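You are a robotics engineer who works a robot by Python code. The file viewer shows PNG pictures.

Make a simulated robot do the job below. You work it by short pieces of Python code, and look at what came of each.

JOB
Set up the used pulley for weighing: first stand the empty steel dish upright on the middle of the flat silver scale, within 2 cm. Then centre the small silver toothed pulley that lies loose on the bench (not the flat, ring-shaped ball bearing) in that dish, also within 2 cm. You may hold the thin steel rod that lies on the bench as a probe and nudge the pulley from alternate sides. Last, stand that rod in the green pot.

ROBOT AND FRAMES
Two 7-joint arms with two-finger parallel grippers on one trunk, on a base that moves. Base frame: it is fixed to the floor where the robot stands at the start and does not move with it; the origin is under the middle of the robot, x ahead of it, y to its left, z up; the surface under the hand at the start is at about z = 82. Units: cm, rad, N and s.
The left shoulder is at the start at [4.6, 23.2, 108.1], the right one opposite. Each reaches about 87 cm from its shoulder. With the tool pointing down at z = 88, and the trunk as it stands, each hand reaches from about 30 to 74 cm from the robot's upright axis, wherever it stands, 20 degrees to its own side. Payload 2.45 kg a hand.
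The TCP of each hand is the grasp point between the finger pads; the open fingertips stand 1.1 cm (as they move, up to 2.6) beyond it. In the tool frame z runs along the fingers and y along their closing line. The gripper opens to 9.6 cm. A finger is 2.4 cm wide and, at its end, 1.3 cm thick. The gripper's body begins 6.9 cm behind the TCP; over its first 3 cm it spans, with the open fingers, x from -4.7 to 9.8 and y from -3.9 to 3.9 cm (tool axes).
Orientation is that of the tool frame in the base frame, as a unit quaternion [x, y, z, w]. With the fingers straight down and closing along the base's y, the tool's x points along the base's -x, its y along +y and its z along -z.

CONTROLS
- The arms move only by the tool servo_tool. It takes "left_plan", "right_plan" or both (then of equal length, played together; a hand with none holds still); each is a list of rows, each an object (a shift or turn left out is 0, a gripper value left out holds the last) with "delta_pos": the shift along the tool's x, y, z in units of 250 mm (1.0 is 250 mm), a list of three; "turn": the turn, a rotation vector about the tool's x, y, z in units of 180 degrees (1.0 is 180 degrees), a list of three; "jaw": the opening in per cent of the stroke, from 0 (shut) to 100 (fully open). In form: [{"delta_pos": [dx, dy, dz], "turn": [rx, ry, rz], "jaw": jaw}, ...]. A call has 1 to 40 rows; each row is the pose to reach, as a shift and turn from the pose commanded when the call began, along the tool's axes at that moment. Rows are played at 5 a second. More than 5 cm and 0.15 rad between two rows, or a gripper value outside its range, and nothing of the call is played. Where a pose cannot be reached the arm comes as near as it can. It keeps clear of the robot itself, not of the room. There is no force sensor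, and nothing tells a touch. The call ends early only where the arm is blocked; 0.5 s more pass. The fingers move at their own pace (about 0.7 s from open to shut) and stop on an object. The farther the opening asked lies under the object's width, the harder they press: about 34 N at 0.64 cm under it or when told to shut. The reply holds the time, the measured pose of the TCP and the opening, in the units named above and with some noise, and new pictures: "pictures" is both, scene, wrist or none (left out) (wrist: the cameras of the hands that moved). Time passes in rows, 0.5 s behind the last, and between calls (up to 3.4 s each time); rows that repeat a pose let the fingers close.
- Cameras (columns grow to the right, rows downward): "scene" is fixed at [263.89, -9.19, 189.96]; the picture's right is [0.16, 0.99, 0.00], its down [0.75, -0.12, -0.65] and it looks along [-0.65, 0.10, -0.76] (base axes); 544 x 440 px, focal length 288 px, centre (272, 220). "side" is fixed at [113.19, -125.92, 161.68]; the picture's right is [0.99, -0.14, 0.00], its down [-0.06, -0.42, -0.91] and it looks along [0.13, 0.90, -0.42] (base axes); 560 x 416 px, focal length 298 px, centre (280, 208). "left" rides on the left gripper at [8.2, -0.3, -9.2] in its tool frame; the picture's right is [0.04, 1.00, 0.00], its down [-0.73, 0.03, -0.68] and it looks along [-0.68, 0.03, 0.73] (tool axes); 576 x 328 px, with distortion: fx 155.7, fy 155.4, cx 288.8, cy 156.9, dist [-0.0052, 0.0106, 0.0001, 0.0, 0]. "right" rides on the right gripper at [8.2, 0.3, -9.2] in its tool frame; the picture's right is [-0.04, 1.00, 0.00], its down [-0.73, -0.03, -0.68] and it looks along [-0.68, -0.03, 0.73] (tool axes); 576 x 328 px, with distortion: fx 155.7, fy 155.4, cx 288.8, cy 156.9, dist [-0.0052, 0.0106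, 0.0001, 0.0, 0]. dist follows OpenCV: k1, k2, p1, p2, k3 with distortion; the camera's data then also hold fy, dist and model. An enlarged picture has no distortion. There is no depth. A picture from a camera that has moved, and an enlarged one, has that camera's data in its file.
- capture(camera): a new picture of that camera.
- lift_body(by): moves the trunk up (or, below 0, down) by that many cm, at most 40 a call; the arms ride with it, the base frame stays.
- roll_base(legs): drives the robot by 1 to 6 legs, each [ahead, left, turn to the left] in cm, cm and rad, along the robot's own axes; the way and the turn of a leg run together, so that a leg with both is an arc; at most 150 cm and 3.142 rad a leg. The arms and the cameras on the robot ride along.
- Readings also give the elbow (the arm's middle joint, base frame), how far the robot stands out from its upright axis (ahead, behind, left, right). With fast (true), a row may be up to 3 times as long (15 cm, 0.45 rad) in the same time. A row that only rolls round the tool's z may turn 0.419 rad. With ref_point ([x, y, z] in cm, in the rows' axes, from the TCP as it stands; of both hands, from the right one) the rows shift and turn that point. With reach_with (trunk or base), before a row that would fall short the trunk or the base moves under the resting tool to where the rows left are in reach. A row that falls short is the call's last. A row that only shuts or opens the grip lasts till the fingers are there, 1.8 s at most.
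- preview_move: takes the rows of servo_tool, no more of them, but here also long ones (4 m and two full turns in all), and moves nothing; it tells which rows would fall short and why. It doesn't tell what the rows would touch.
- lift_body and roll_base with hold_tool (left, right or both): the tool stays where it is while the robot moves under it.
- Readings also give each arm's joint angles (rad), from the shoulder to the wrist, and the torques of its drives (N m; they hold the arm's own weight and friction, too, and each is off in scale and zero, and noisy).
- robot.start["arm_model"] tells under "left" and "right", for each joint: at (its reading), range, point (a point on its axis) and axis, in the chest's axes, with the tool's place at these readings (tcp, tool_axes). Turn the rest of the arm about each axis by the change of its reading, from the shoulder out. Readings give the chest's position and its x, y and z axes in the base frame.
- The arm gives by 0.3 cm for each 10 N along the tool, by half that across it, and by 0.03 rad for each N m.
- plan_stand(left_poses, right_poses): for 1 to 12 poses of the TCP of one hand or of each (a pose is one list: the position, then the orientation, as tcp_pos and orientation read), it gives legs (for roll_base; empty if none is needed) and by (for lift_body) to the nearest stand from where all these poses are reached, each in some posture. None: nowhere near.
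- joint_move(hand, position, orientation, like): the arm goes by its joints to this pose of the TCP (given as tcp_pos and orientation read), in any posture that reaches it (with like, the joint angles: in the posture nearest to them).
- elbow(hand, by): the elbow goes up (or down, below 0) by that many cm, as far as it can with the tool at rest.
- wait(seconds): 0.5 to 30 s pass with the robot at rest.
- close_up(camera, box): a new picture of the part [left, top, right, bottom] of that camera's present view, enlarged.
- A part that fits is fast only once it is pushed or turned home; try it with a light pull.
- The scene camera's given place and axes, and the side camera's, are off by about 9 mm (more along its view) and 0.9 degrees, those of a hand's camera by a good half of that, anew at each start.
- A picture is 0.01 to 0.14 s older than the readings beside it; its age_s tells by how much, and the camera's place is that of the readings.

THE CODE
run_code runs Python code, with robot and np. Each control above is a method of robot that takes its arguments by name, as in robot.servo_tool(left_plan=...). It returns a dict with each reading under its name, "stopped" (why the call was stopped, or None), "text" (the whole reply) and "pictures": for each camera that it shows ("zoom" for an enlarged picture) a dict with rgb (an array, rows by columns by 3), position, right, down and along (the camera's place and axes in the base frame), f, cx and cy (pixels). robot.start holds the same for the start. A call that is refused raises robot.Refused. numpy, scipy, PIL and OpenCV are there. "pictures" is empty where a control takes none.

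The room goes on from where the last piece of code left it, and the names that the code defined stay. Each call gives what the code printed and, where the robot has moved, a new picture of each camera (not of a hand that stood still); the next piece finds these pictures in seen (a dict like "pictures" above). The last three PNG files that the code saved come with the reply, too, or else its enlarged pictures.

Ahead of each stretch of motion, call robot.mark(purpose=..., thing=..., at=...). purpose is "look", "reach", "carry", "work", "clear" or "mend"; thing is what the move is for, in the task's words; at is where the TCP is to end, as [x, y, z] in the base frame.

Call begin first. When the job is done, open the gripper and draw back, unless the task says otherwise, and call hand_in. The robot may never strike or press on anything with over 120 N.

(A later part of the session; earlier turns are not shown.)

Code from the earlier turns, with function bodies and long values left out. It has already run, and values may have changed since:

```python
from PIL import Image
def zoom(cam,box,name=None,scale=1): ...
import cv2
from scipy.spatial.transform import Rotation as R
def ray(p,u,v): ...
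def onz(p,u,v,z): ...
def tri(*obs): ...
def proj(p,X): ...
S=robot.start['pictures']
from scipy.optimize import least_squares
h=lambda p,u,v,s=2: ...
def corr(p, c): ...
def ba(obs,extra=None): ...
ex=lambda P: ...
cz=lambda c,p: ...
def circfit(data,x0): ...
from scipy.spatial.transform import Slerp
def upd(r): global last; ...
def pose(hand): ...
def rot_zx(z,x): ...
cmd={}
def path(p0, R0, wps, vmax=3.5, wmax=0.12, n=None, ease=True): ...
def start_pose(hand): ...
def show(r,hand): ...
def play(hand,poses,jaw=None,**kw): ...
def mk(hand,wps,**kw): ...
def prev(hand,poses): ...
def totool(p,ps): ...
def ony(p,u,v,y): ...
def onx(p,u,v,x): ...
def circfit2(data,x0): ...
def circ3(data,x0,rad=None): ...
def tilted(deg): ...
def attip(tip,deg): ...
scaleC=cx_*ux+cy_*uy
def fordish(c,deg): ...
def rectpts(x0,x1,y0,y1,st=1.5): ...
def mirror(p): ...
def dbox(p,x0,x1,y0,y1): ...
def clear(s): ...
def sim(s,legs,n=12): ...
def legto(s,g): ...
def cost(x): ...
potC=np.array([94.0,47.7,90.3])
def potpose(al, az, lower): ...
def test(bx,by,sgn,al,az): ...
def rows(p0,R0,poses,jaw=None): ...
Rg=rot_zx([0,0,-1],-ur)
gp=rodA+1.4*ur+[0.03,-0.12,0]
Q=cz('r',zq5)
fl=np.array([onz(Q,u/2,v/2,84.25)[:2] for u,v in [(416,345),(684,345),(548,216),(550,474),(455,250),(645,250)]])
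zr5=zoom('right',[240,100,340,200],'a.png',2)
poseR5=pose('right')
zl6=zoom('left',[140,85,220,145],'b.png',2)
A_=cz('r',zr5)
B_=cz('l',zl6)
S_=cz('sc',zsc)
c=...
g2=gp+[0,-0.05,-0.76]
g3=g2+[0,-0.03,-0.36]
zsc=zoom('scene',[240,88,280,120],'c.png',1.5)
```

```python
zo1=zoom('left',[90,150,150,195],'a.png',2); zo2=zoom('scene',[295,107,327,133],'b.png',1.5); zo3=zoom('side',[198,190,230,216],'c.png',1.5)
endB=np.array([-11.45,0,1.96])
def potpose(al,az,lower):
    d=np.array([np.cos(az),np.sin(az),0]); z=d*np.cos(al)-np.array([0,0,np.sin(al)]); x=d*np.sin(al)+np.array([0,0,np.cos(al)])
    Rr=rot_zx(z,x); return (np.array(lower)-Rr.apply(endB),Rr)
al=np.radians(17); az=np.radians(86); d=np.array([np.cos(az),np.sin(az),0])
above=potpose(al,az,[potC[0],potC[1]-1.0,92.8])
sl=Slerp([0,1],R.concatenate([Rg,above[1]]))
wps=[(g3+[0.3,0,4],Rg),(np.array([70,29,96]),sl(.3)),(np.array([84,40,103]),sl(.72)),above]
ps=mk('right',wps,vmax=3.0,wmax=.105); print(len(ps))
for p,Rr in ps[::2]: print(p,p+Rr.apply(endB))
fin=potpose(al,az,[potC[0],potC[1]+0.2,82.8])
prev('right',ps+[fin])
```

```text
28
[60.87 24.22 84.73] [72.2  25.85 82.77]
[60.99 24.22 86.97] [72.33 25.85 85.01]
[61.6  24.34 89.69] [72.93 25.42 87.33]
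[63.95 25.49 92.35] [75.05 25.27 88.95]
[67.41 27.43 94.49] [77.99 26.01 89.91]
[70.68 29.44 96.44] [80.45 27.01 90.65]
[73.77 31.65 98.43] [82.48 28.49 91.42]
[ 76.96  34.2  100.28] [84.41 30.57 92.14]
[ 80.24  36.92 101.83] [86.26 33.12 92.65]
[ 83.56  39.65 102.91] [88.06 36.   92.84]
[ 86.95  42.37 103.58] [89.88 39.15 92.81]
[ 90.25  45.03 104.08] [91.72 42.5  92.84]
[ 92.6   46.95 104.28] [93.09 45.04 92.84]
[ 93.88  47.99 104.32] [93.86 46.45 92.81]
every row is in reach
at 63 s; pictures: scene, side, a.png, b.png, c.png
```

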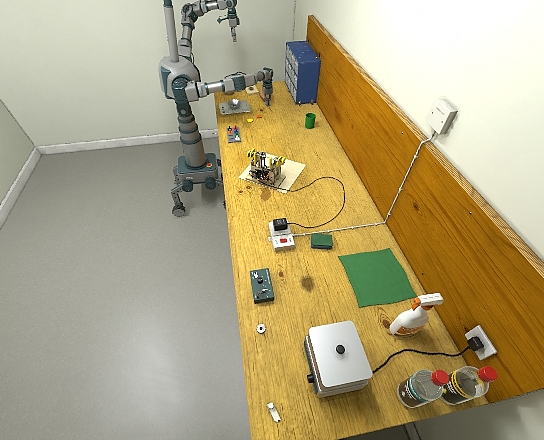

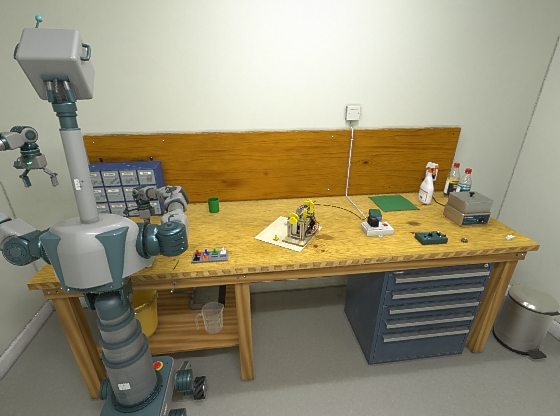

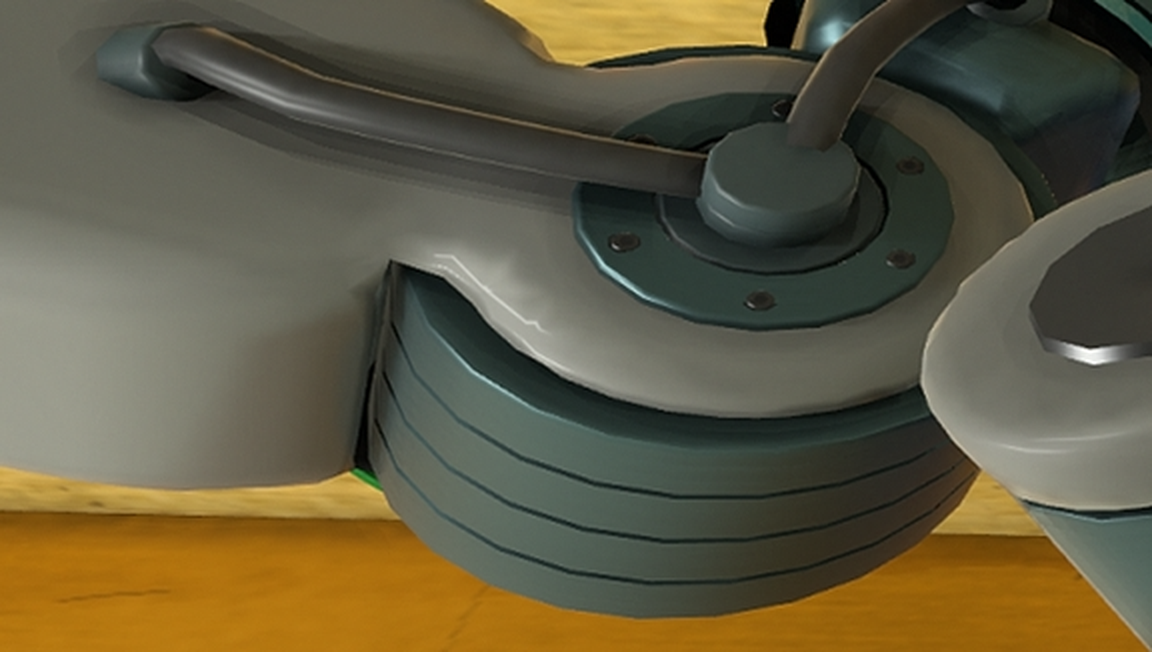

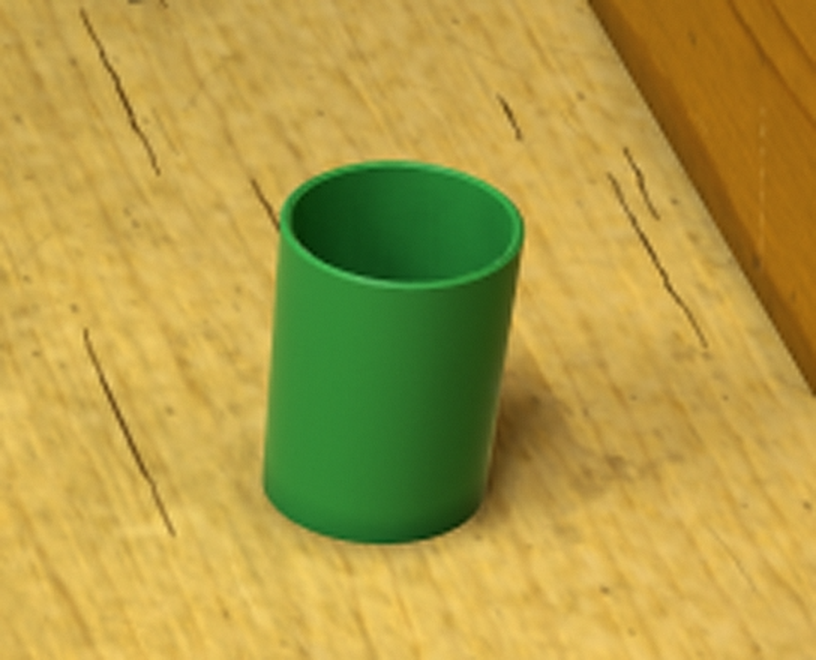

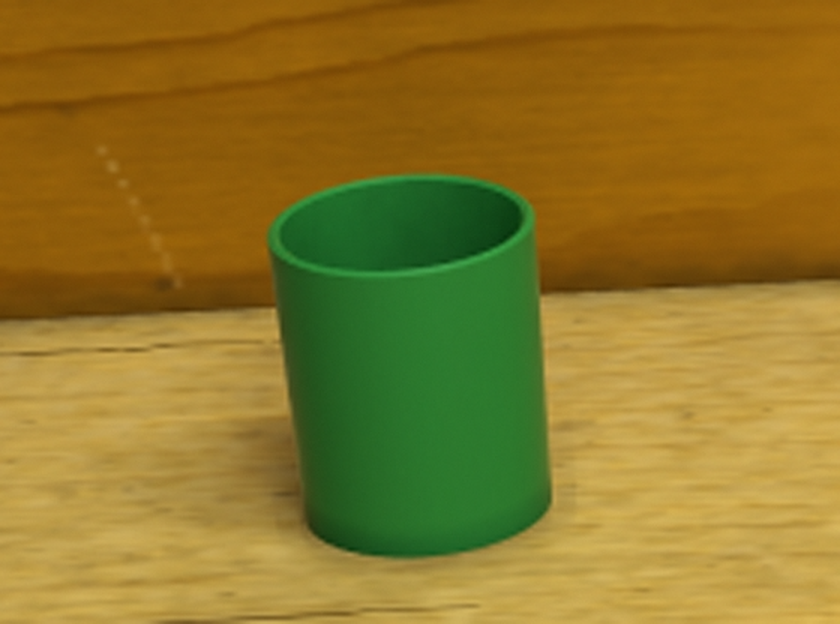

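```python
X,e=tri((cz('sc',zo2),402/1.5,224/1.5),(cz('sd',zo3),402/1.5,226/1.5)); print('pot',X,e,'inner dia',np.linalg.norm(onz(cz('sc',zo2),292/1.5,222/1.5,X[2])-onz(cz('sc',zo2),512/1.5,228/1.5,X[2])))
potC=X
above=potpose(al,az,[potC[0],potC[1]-1.0,92.8]); fin=potpose(al,az,[potC[0],potC[1]+0.2,82.8])
robot.mark(purpose='carry',thing='thin steel rod',at=fin[0].tolist())
r=play('right',mk('right',[(g3+[0.2,0,3],Rg)],n=3))
if r['right_grip_width']>0.35:
    wps=[(np.array([64,25.5,92.3]),sl(.12)),(np.array([71,29.5,96.7]),sl(.33)),(np.array([84,40,103]),sl(.72)),above]
    r=play('right',mk('right',wps,vmax=3.0,wmax=.11))
zr8=zoom('right',[220,110,360,260],'a.png',2); poseR8=pose('right')
zo2=zoom('scene',[282,83,342,133],'b.png',1.5); zo3=zoom('side',[182,165,246,216],'c.png',1.5)
```

```text
pot [93.96 47.6  90.28] [0.02, 0.02] inner dia 6.076706032368226
stopped None | t 64.7 | tcp [61.15 24.31 87.45] q [-0.07, 0.998, -0.001, 0.001] w 0.46
 joints [1.799, -0.045, -1.838, 0.874, -1.311, 1.433, -0.836] torq [19.71, 1.64, 6.07, -2.47, 0.06, 0.33, -0.03] elbow [83.59, 1.27, 111.81] base [64.08, -36.94, 1.555] chest [64.29, -33.98, 108.98]
stopped None | t 70.2 | tcp [ 94.4   48.22 104.25] q [0.588, 0.547, 0.435, -0.406] w 0.46
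 joints [1.789, 0.546, -1.738, 1.0, -2.51, 0.552, 1.164] torq [21.64, -0.36, 7.66, -1.97, -0.6, -0.28, -0.12] elbow [103.37, -2.34, 111.91] base [64.08, -36.94, 1.555] chest [64.53, -33.95, 109.24]
at 70 s; pictures: scene, right, side, a.png, b.png, c.png
```

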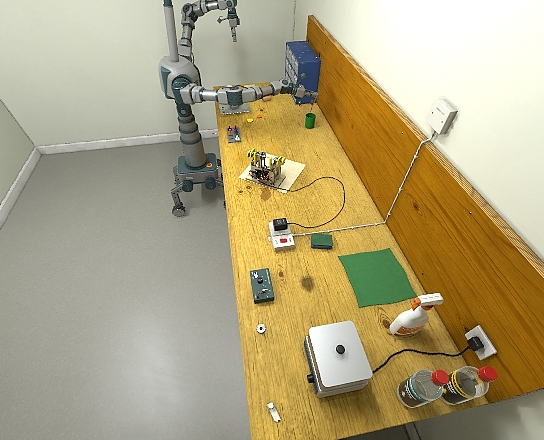

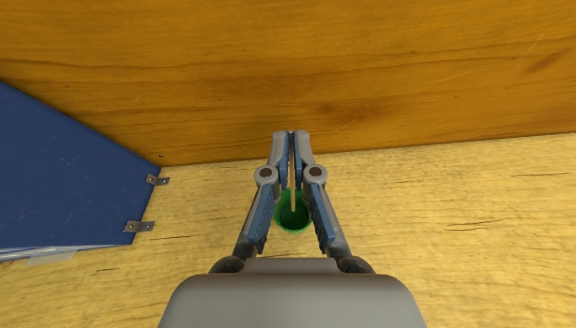

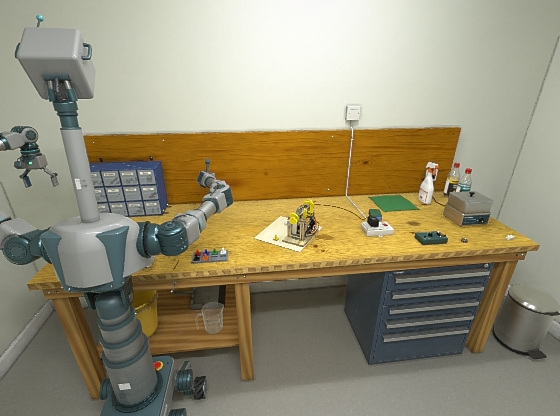

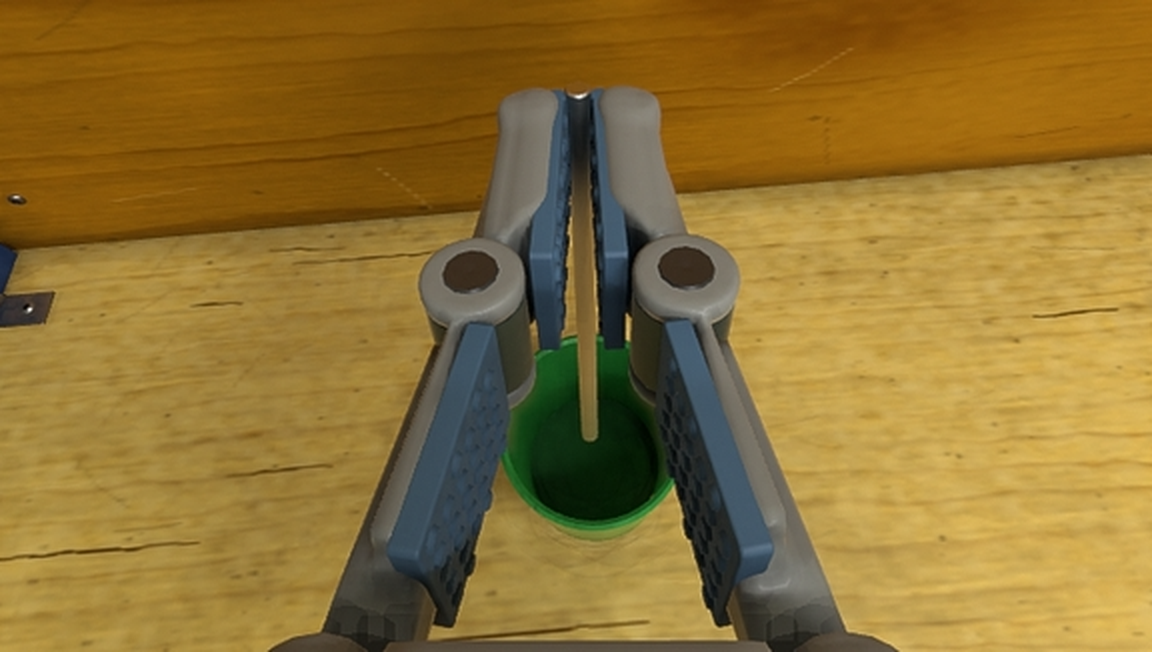

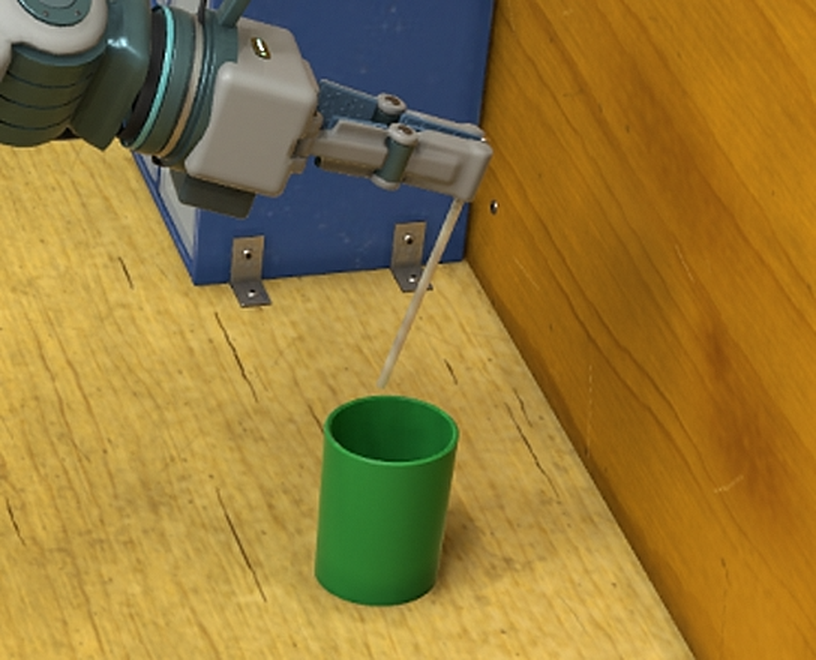

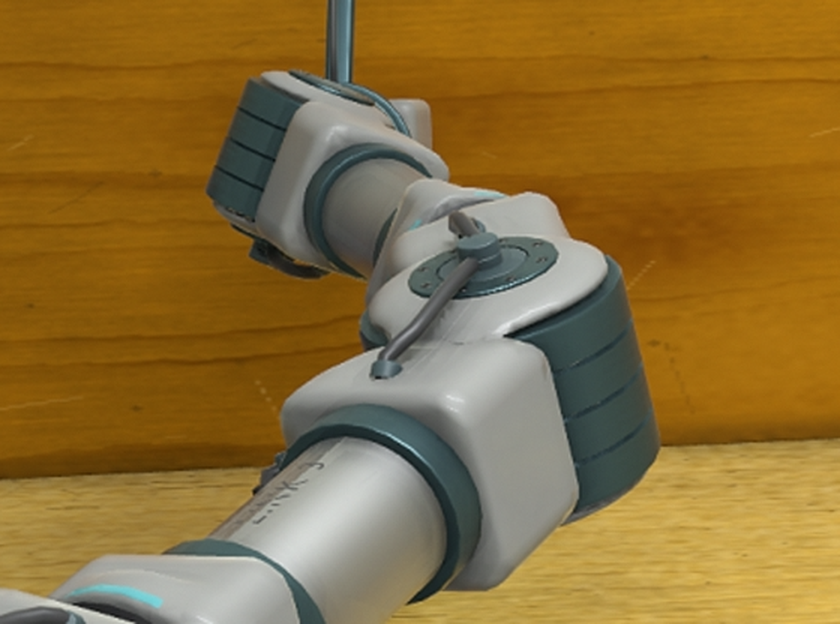

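```python
X,e=tri((cz('r',zr8),590/2,437/2),(cz('sc',zo2),382/1.5,387/1.5)); print('tip',X,e,'expected',poseR8[0]+poseR8[1].apply(endB))
print('pot by wrist',onz(cz('r',zr8),591/2,530/2,potC[2]),onz(cz('r',zr8),590/2,337/2,potC[2]))
mid=potpose(al,az,[potC[0]-.1,potC[1]-0.4,86.0]); fin=potpose(al,az,[potC[0]-.15,potC[1]+0.1,82.85])
r=play('right',mk('right',[mid,fin],vmax=2.0))
zr9=zoom('right',[220,110,360,260],'a.png',2); poseR9=pose('right')
zo2=zoom('scene',[285,92,335,133],'b.png',1.5)
```

```text
tip [94.17 46.72 92.81] [0.06, 0.06] expected [94.28 46.77 92.73]
pot by wrist [93.95 44.2  90.28] [94.5  50.8  90.28]
stopped None | t 72.3 | tcp [94.21 49.12 94.35] q [0.588, 0.548, 0.435, -0.406] w 0.46
 joints [1.613, 0.489, -1.696, 0.878, -2.763, 0.454, 1.349] torq [21.76, 1.45, 6.26, -0.81, -0.54, 0.07, -0.09] elbow [101.55, -1.34, 105.84] base [64.08, -36.94, 1.555] chest [64.41, -33.86, 108.93]
at 72 s; pictures: scene, right, side, a.png, b.png
```

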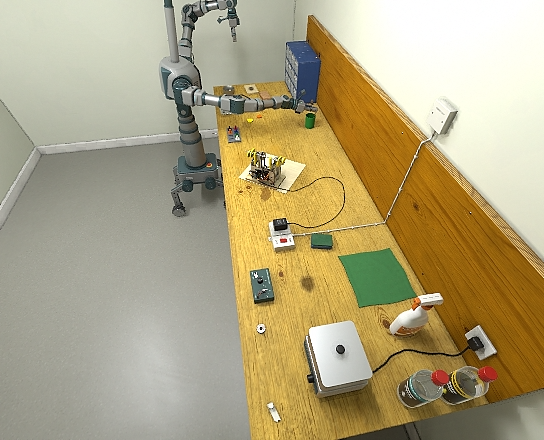

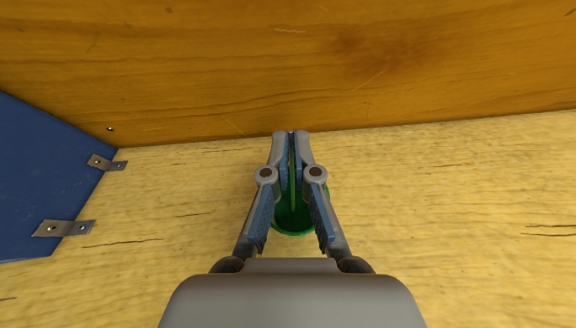

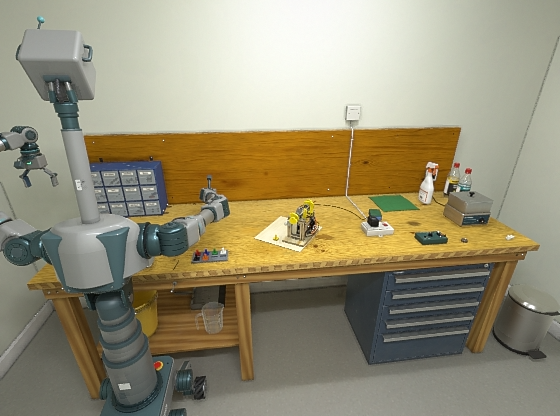

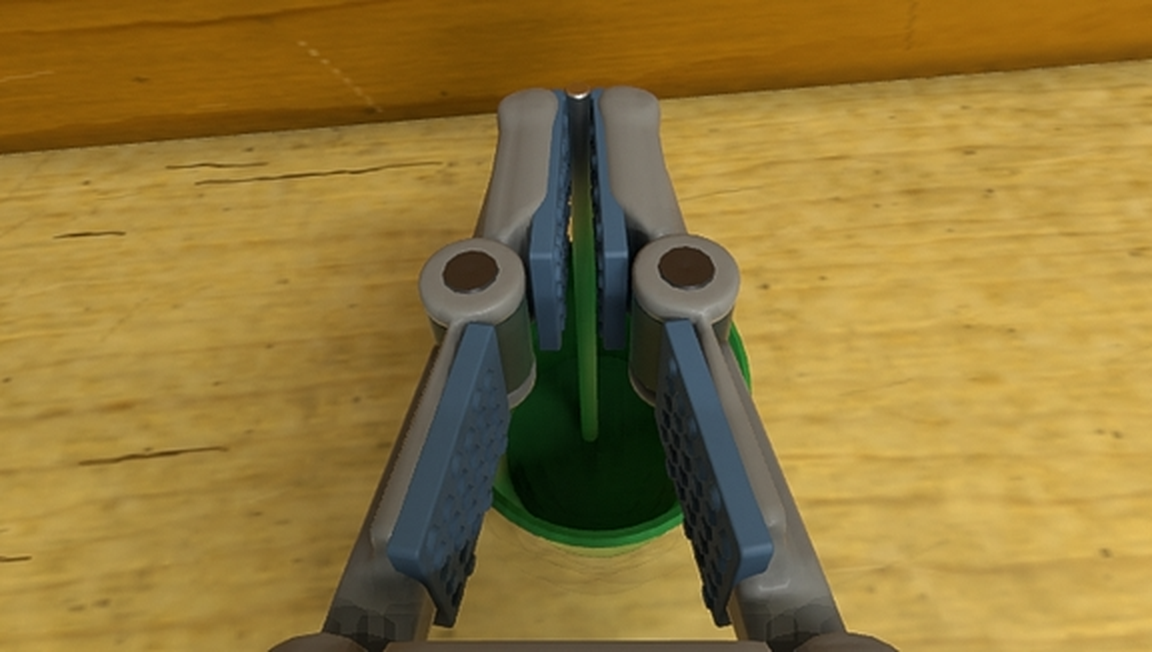

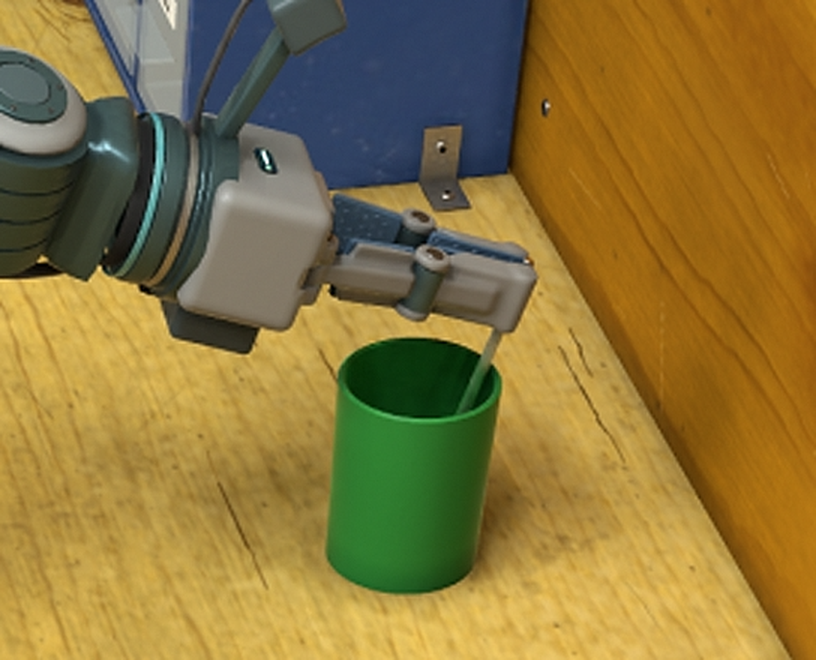

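```python
pf,Rf=cmd['right']
Rb2=potpose(np.radians(40),az,[0,0,0])[1]; Rb1=potpose(np.radians(22),az,[0,0,0])[1]
endp=np.array([90.,30.,106.])
ps=[(pf,Rf)]+mk('right',[(pf+[-.3,-4,3.5],Rb1),(endp,Rb2)],vmax=3.0)
pr=prev('right',ps)
if 'every row' in pr['text']:
    robot.mark(purpose='clear',thing='thin steel rod',at=endp.tolist())
    r=play('right',ps,jaw=[35]*4+[100]*(len(ps)-4))
    zr10=zoom('right',[220,70,360,190],'a.png',2)
    zo2=zoom('scene',[285,92,335,133],'b.png',1.5)
    zsc2=zoom('scene',[207,80,257,120],'c.png',1.5)
```

```text
every row is in reach
stopped None | t 76.0 | tcp [ 90.    30.07 105.93] q [0.662, 0.618, 0.31, -0.289] w 9.62
 joints [1.998, 0.829, -1.707, 1.723, -2.1, 1.147, 1.086] torq [15.17, -0.96, 8.89, -2.18, -0.96, -0.06, -0.03] elbow [111.37, -8.97, 116.9] base [64.08, -36.94, 1.555] chest [64.39, -34.02, 109.41]
at 76 s; pictures: scene, right, side, a.png, b.png, c.png
```

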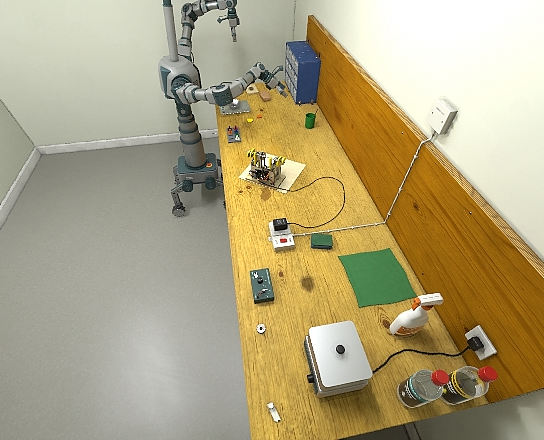

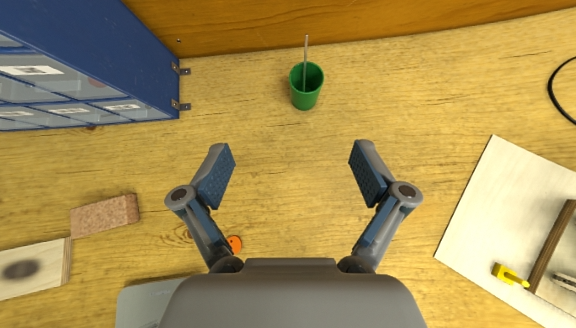

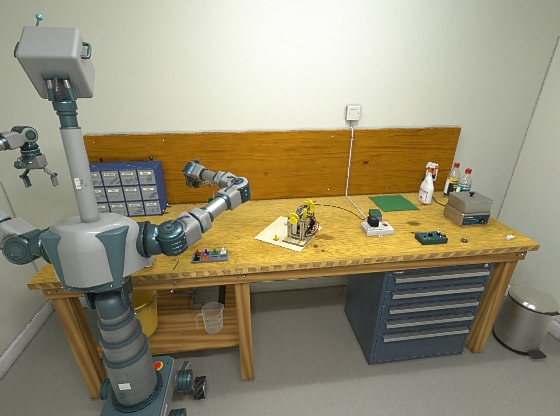

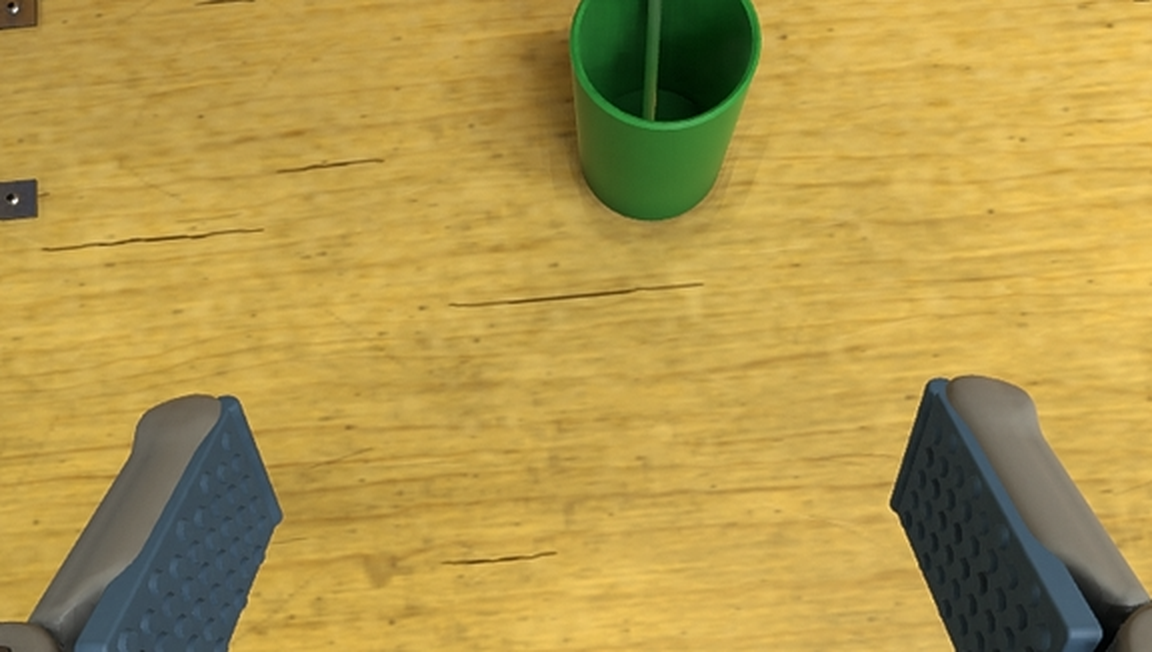

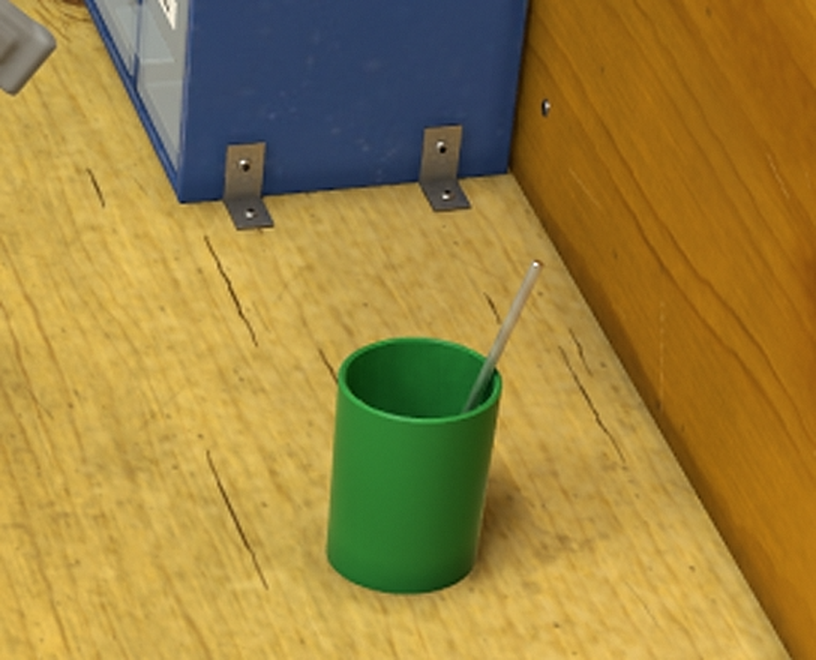

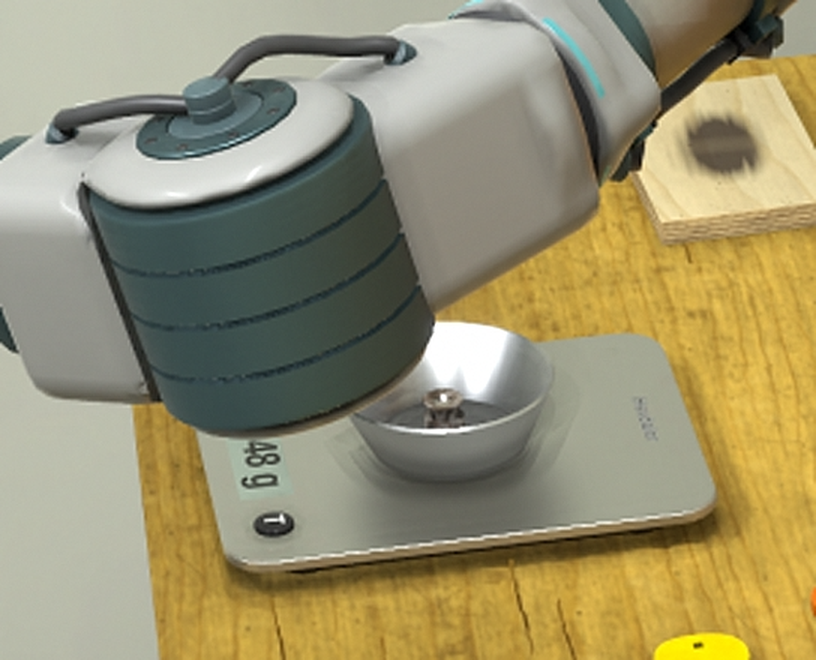

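```python
now=robot.capture(camera='scene')['pictures']['scene']['rgb']
a0=S['scene']['rgb']
df=np.abs(cv2.GaussianBlur(now,(3,3),0).astype(int)-cv2.GaussianBlur(a0,(3,3),0).astype(int)).max(2)
im=np.hstack([a0[:,190:],now[:,190:],np.repeat(np.clip(df*3,0,255).astype(np.uint8)[:,190:,None],3,2)])
Image.fromarray(im).resize((int(im.shape[1]*1.4),int(im.shape[0]*1.4)),Image.LANCZOS).save('a.png')
print('dish off scale middle',np.linalg.norm(c[:2]-scaleC),'pulley off dish middle',np.linalg.norm(onz(Q,544/2,389/2,85.9)[:2]-c[:2]))
```

```text
dish off scale middle 650.8985402966214 pulley off dish middle 651.0106658499777
at 76 s; pictures: a.png
```

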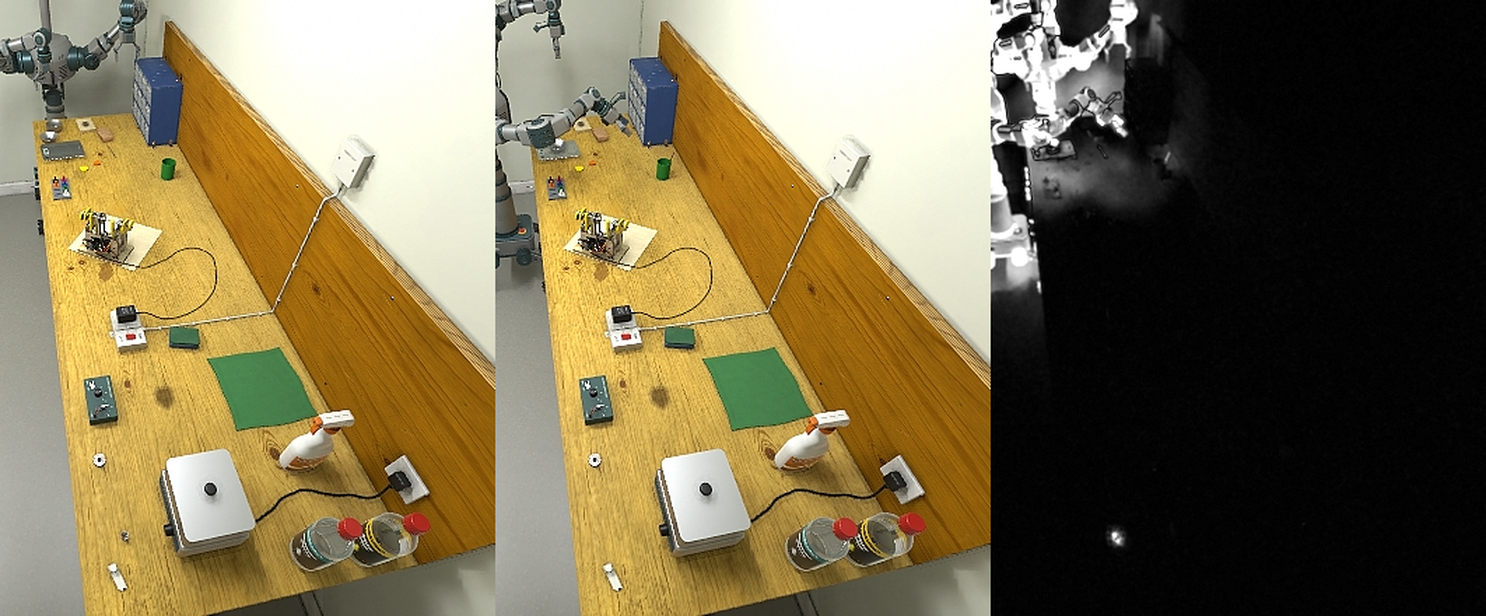

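```python
dc=least_squares(lambda x:np.hypot(*(fl-x[:2]).T)-x[2],[61,0,3]).x[:2]
print('wrist view after release: dish off',np.linalg.norm(dc-scaleC),'pulley off',np.linalg.norm(onz(Q,544/2,389/2,85.9)[:2]-dc))
print('scene view now: pulley',onz(cz('sc',zsc2),443/1.5,398/1.5,85.9),'dish',dc,'scale',scaleC)
```

```text
wrist view after release: dish off 0.1601630927575299 pulley off 0.12259577027869654
scene view now: pulley [61.34 -0.77 85.9 ] dish [61.72 -0.63] scale [61.86 -0.69]
at 76 s; pictures: none, as the robot has not moved
```

Request:
hand_in()

```text
Handed in.
```

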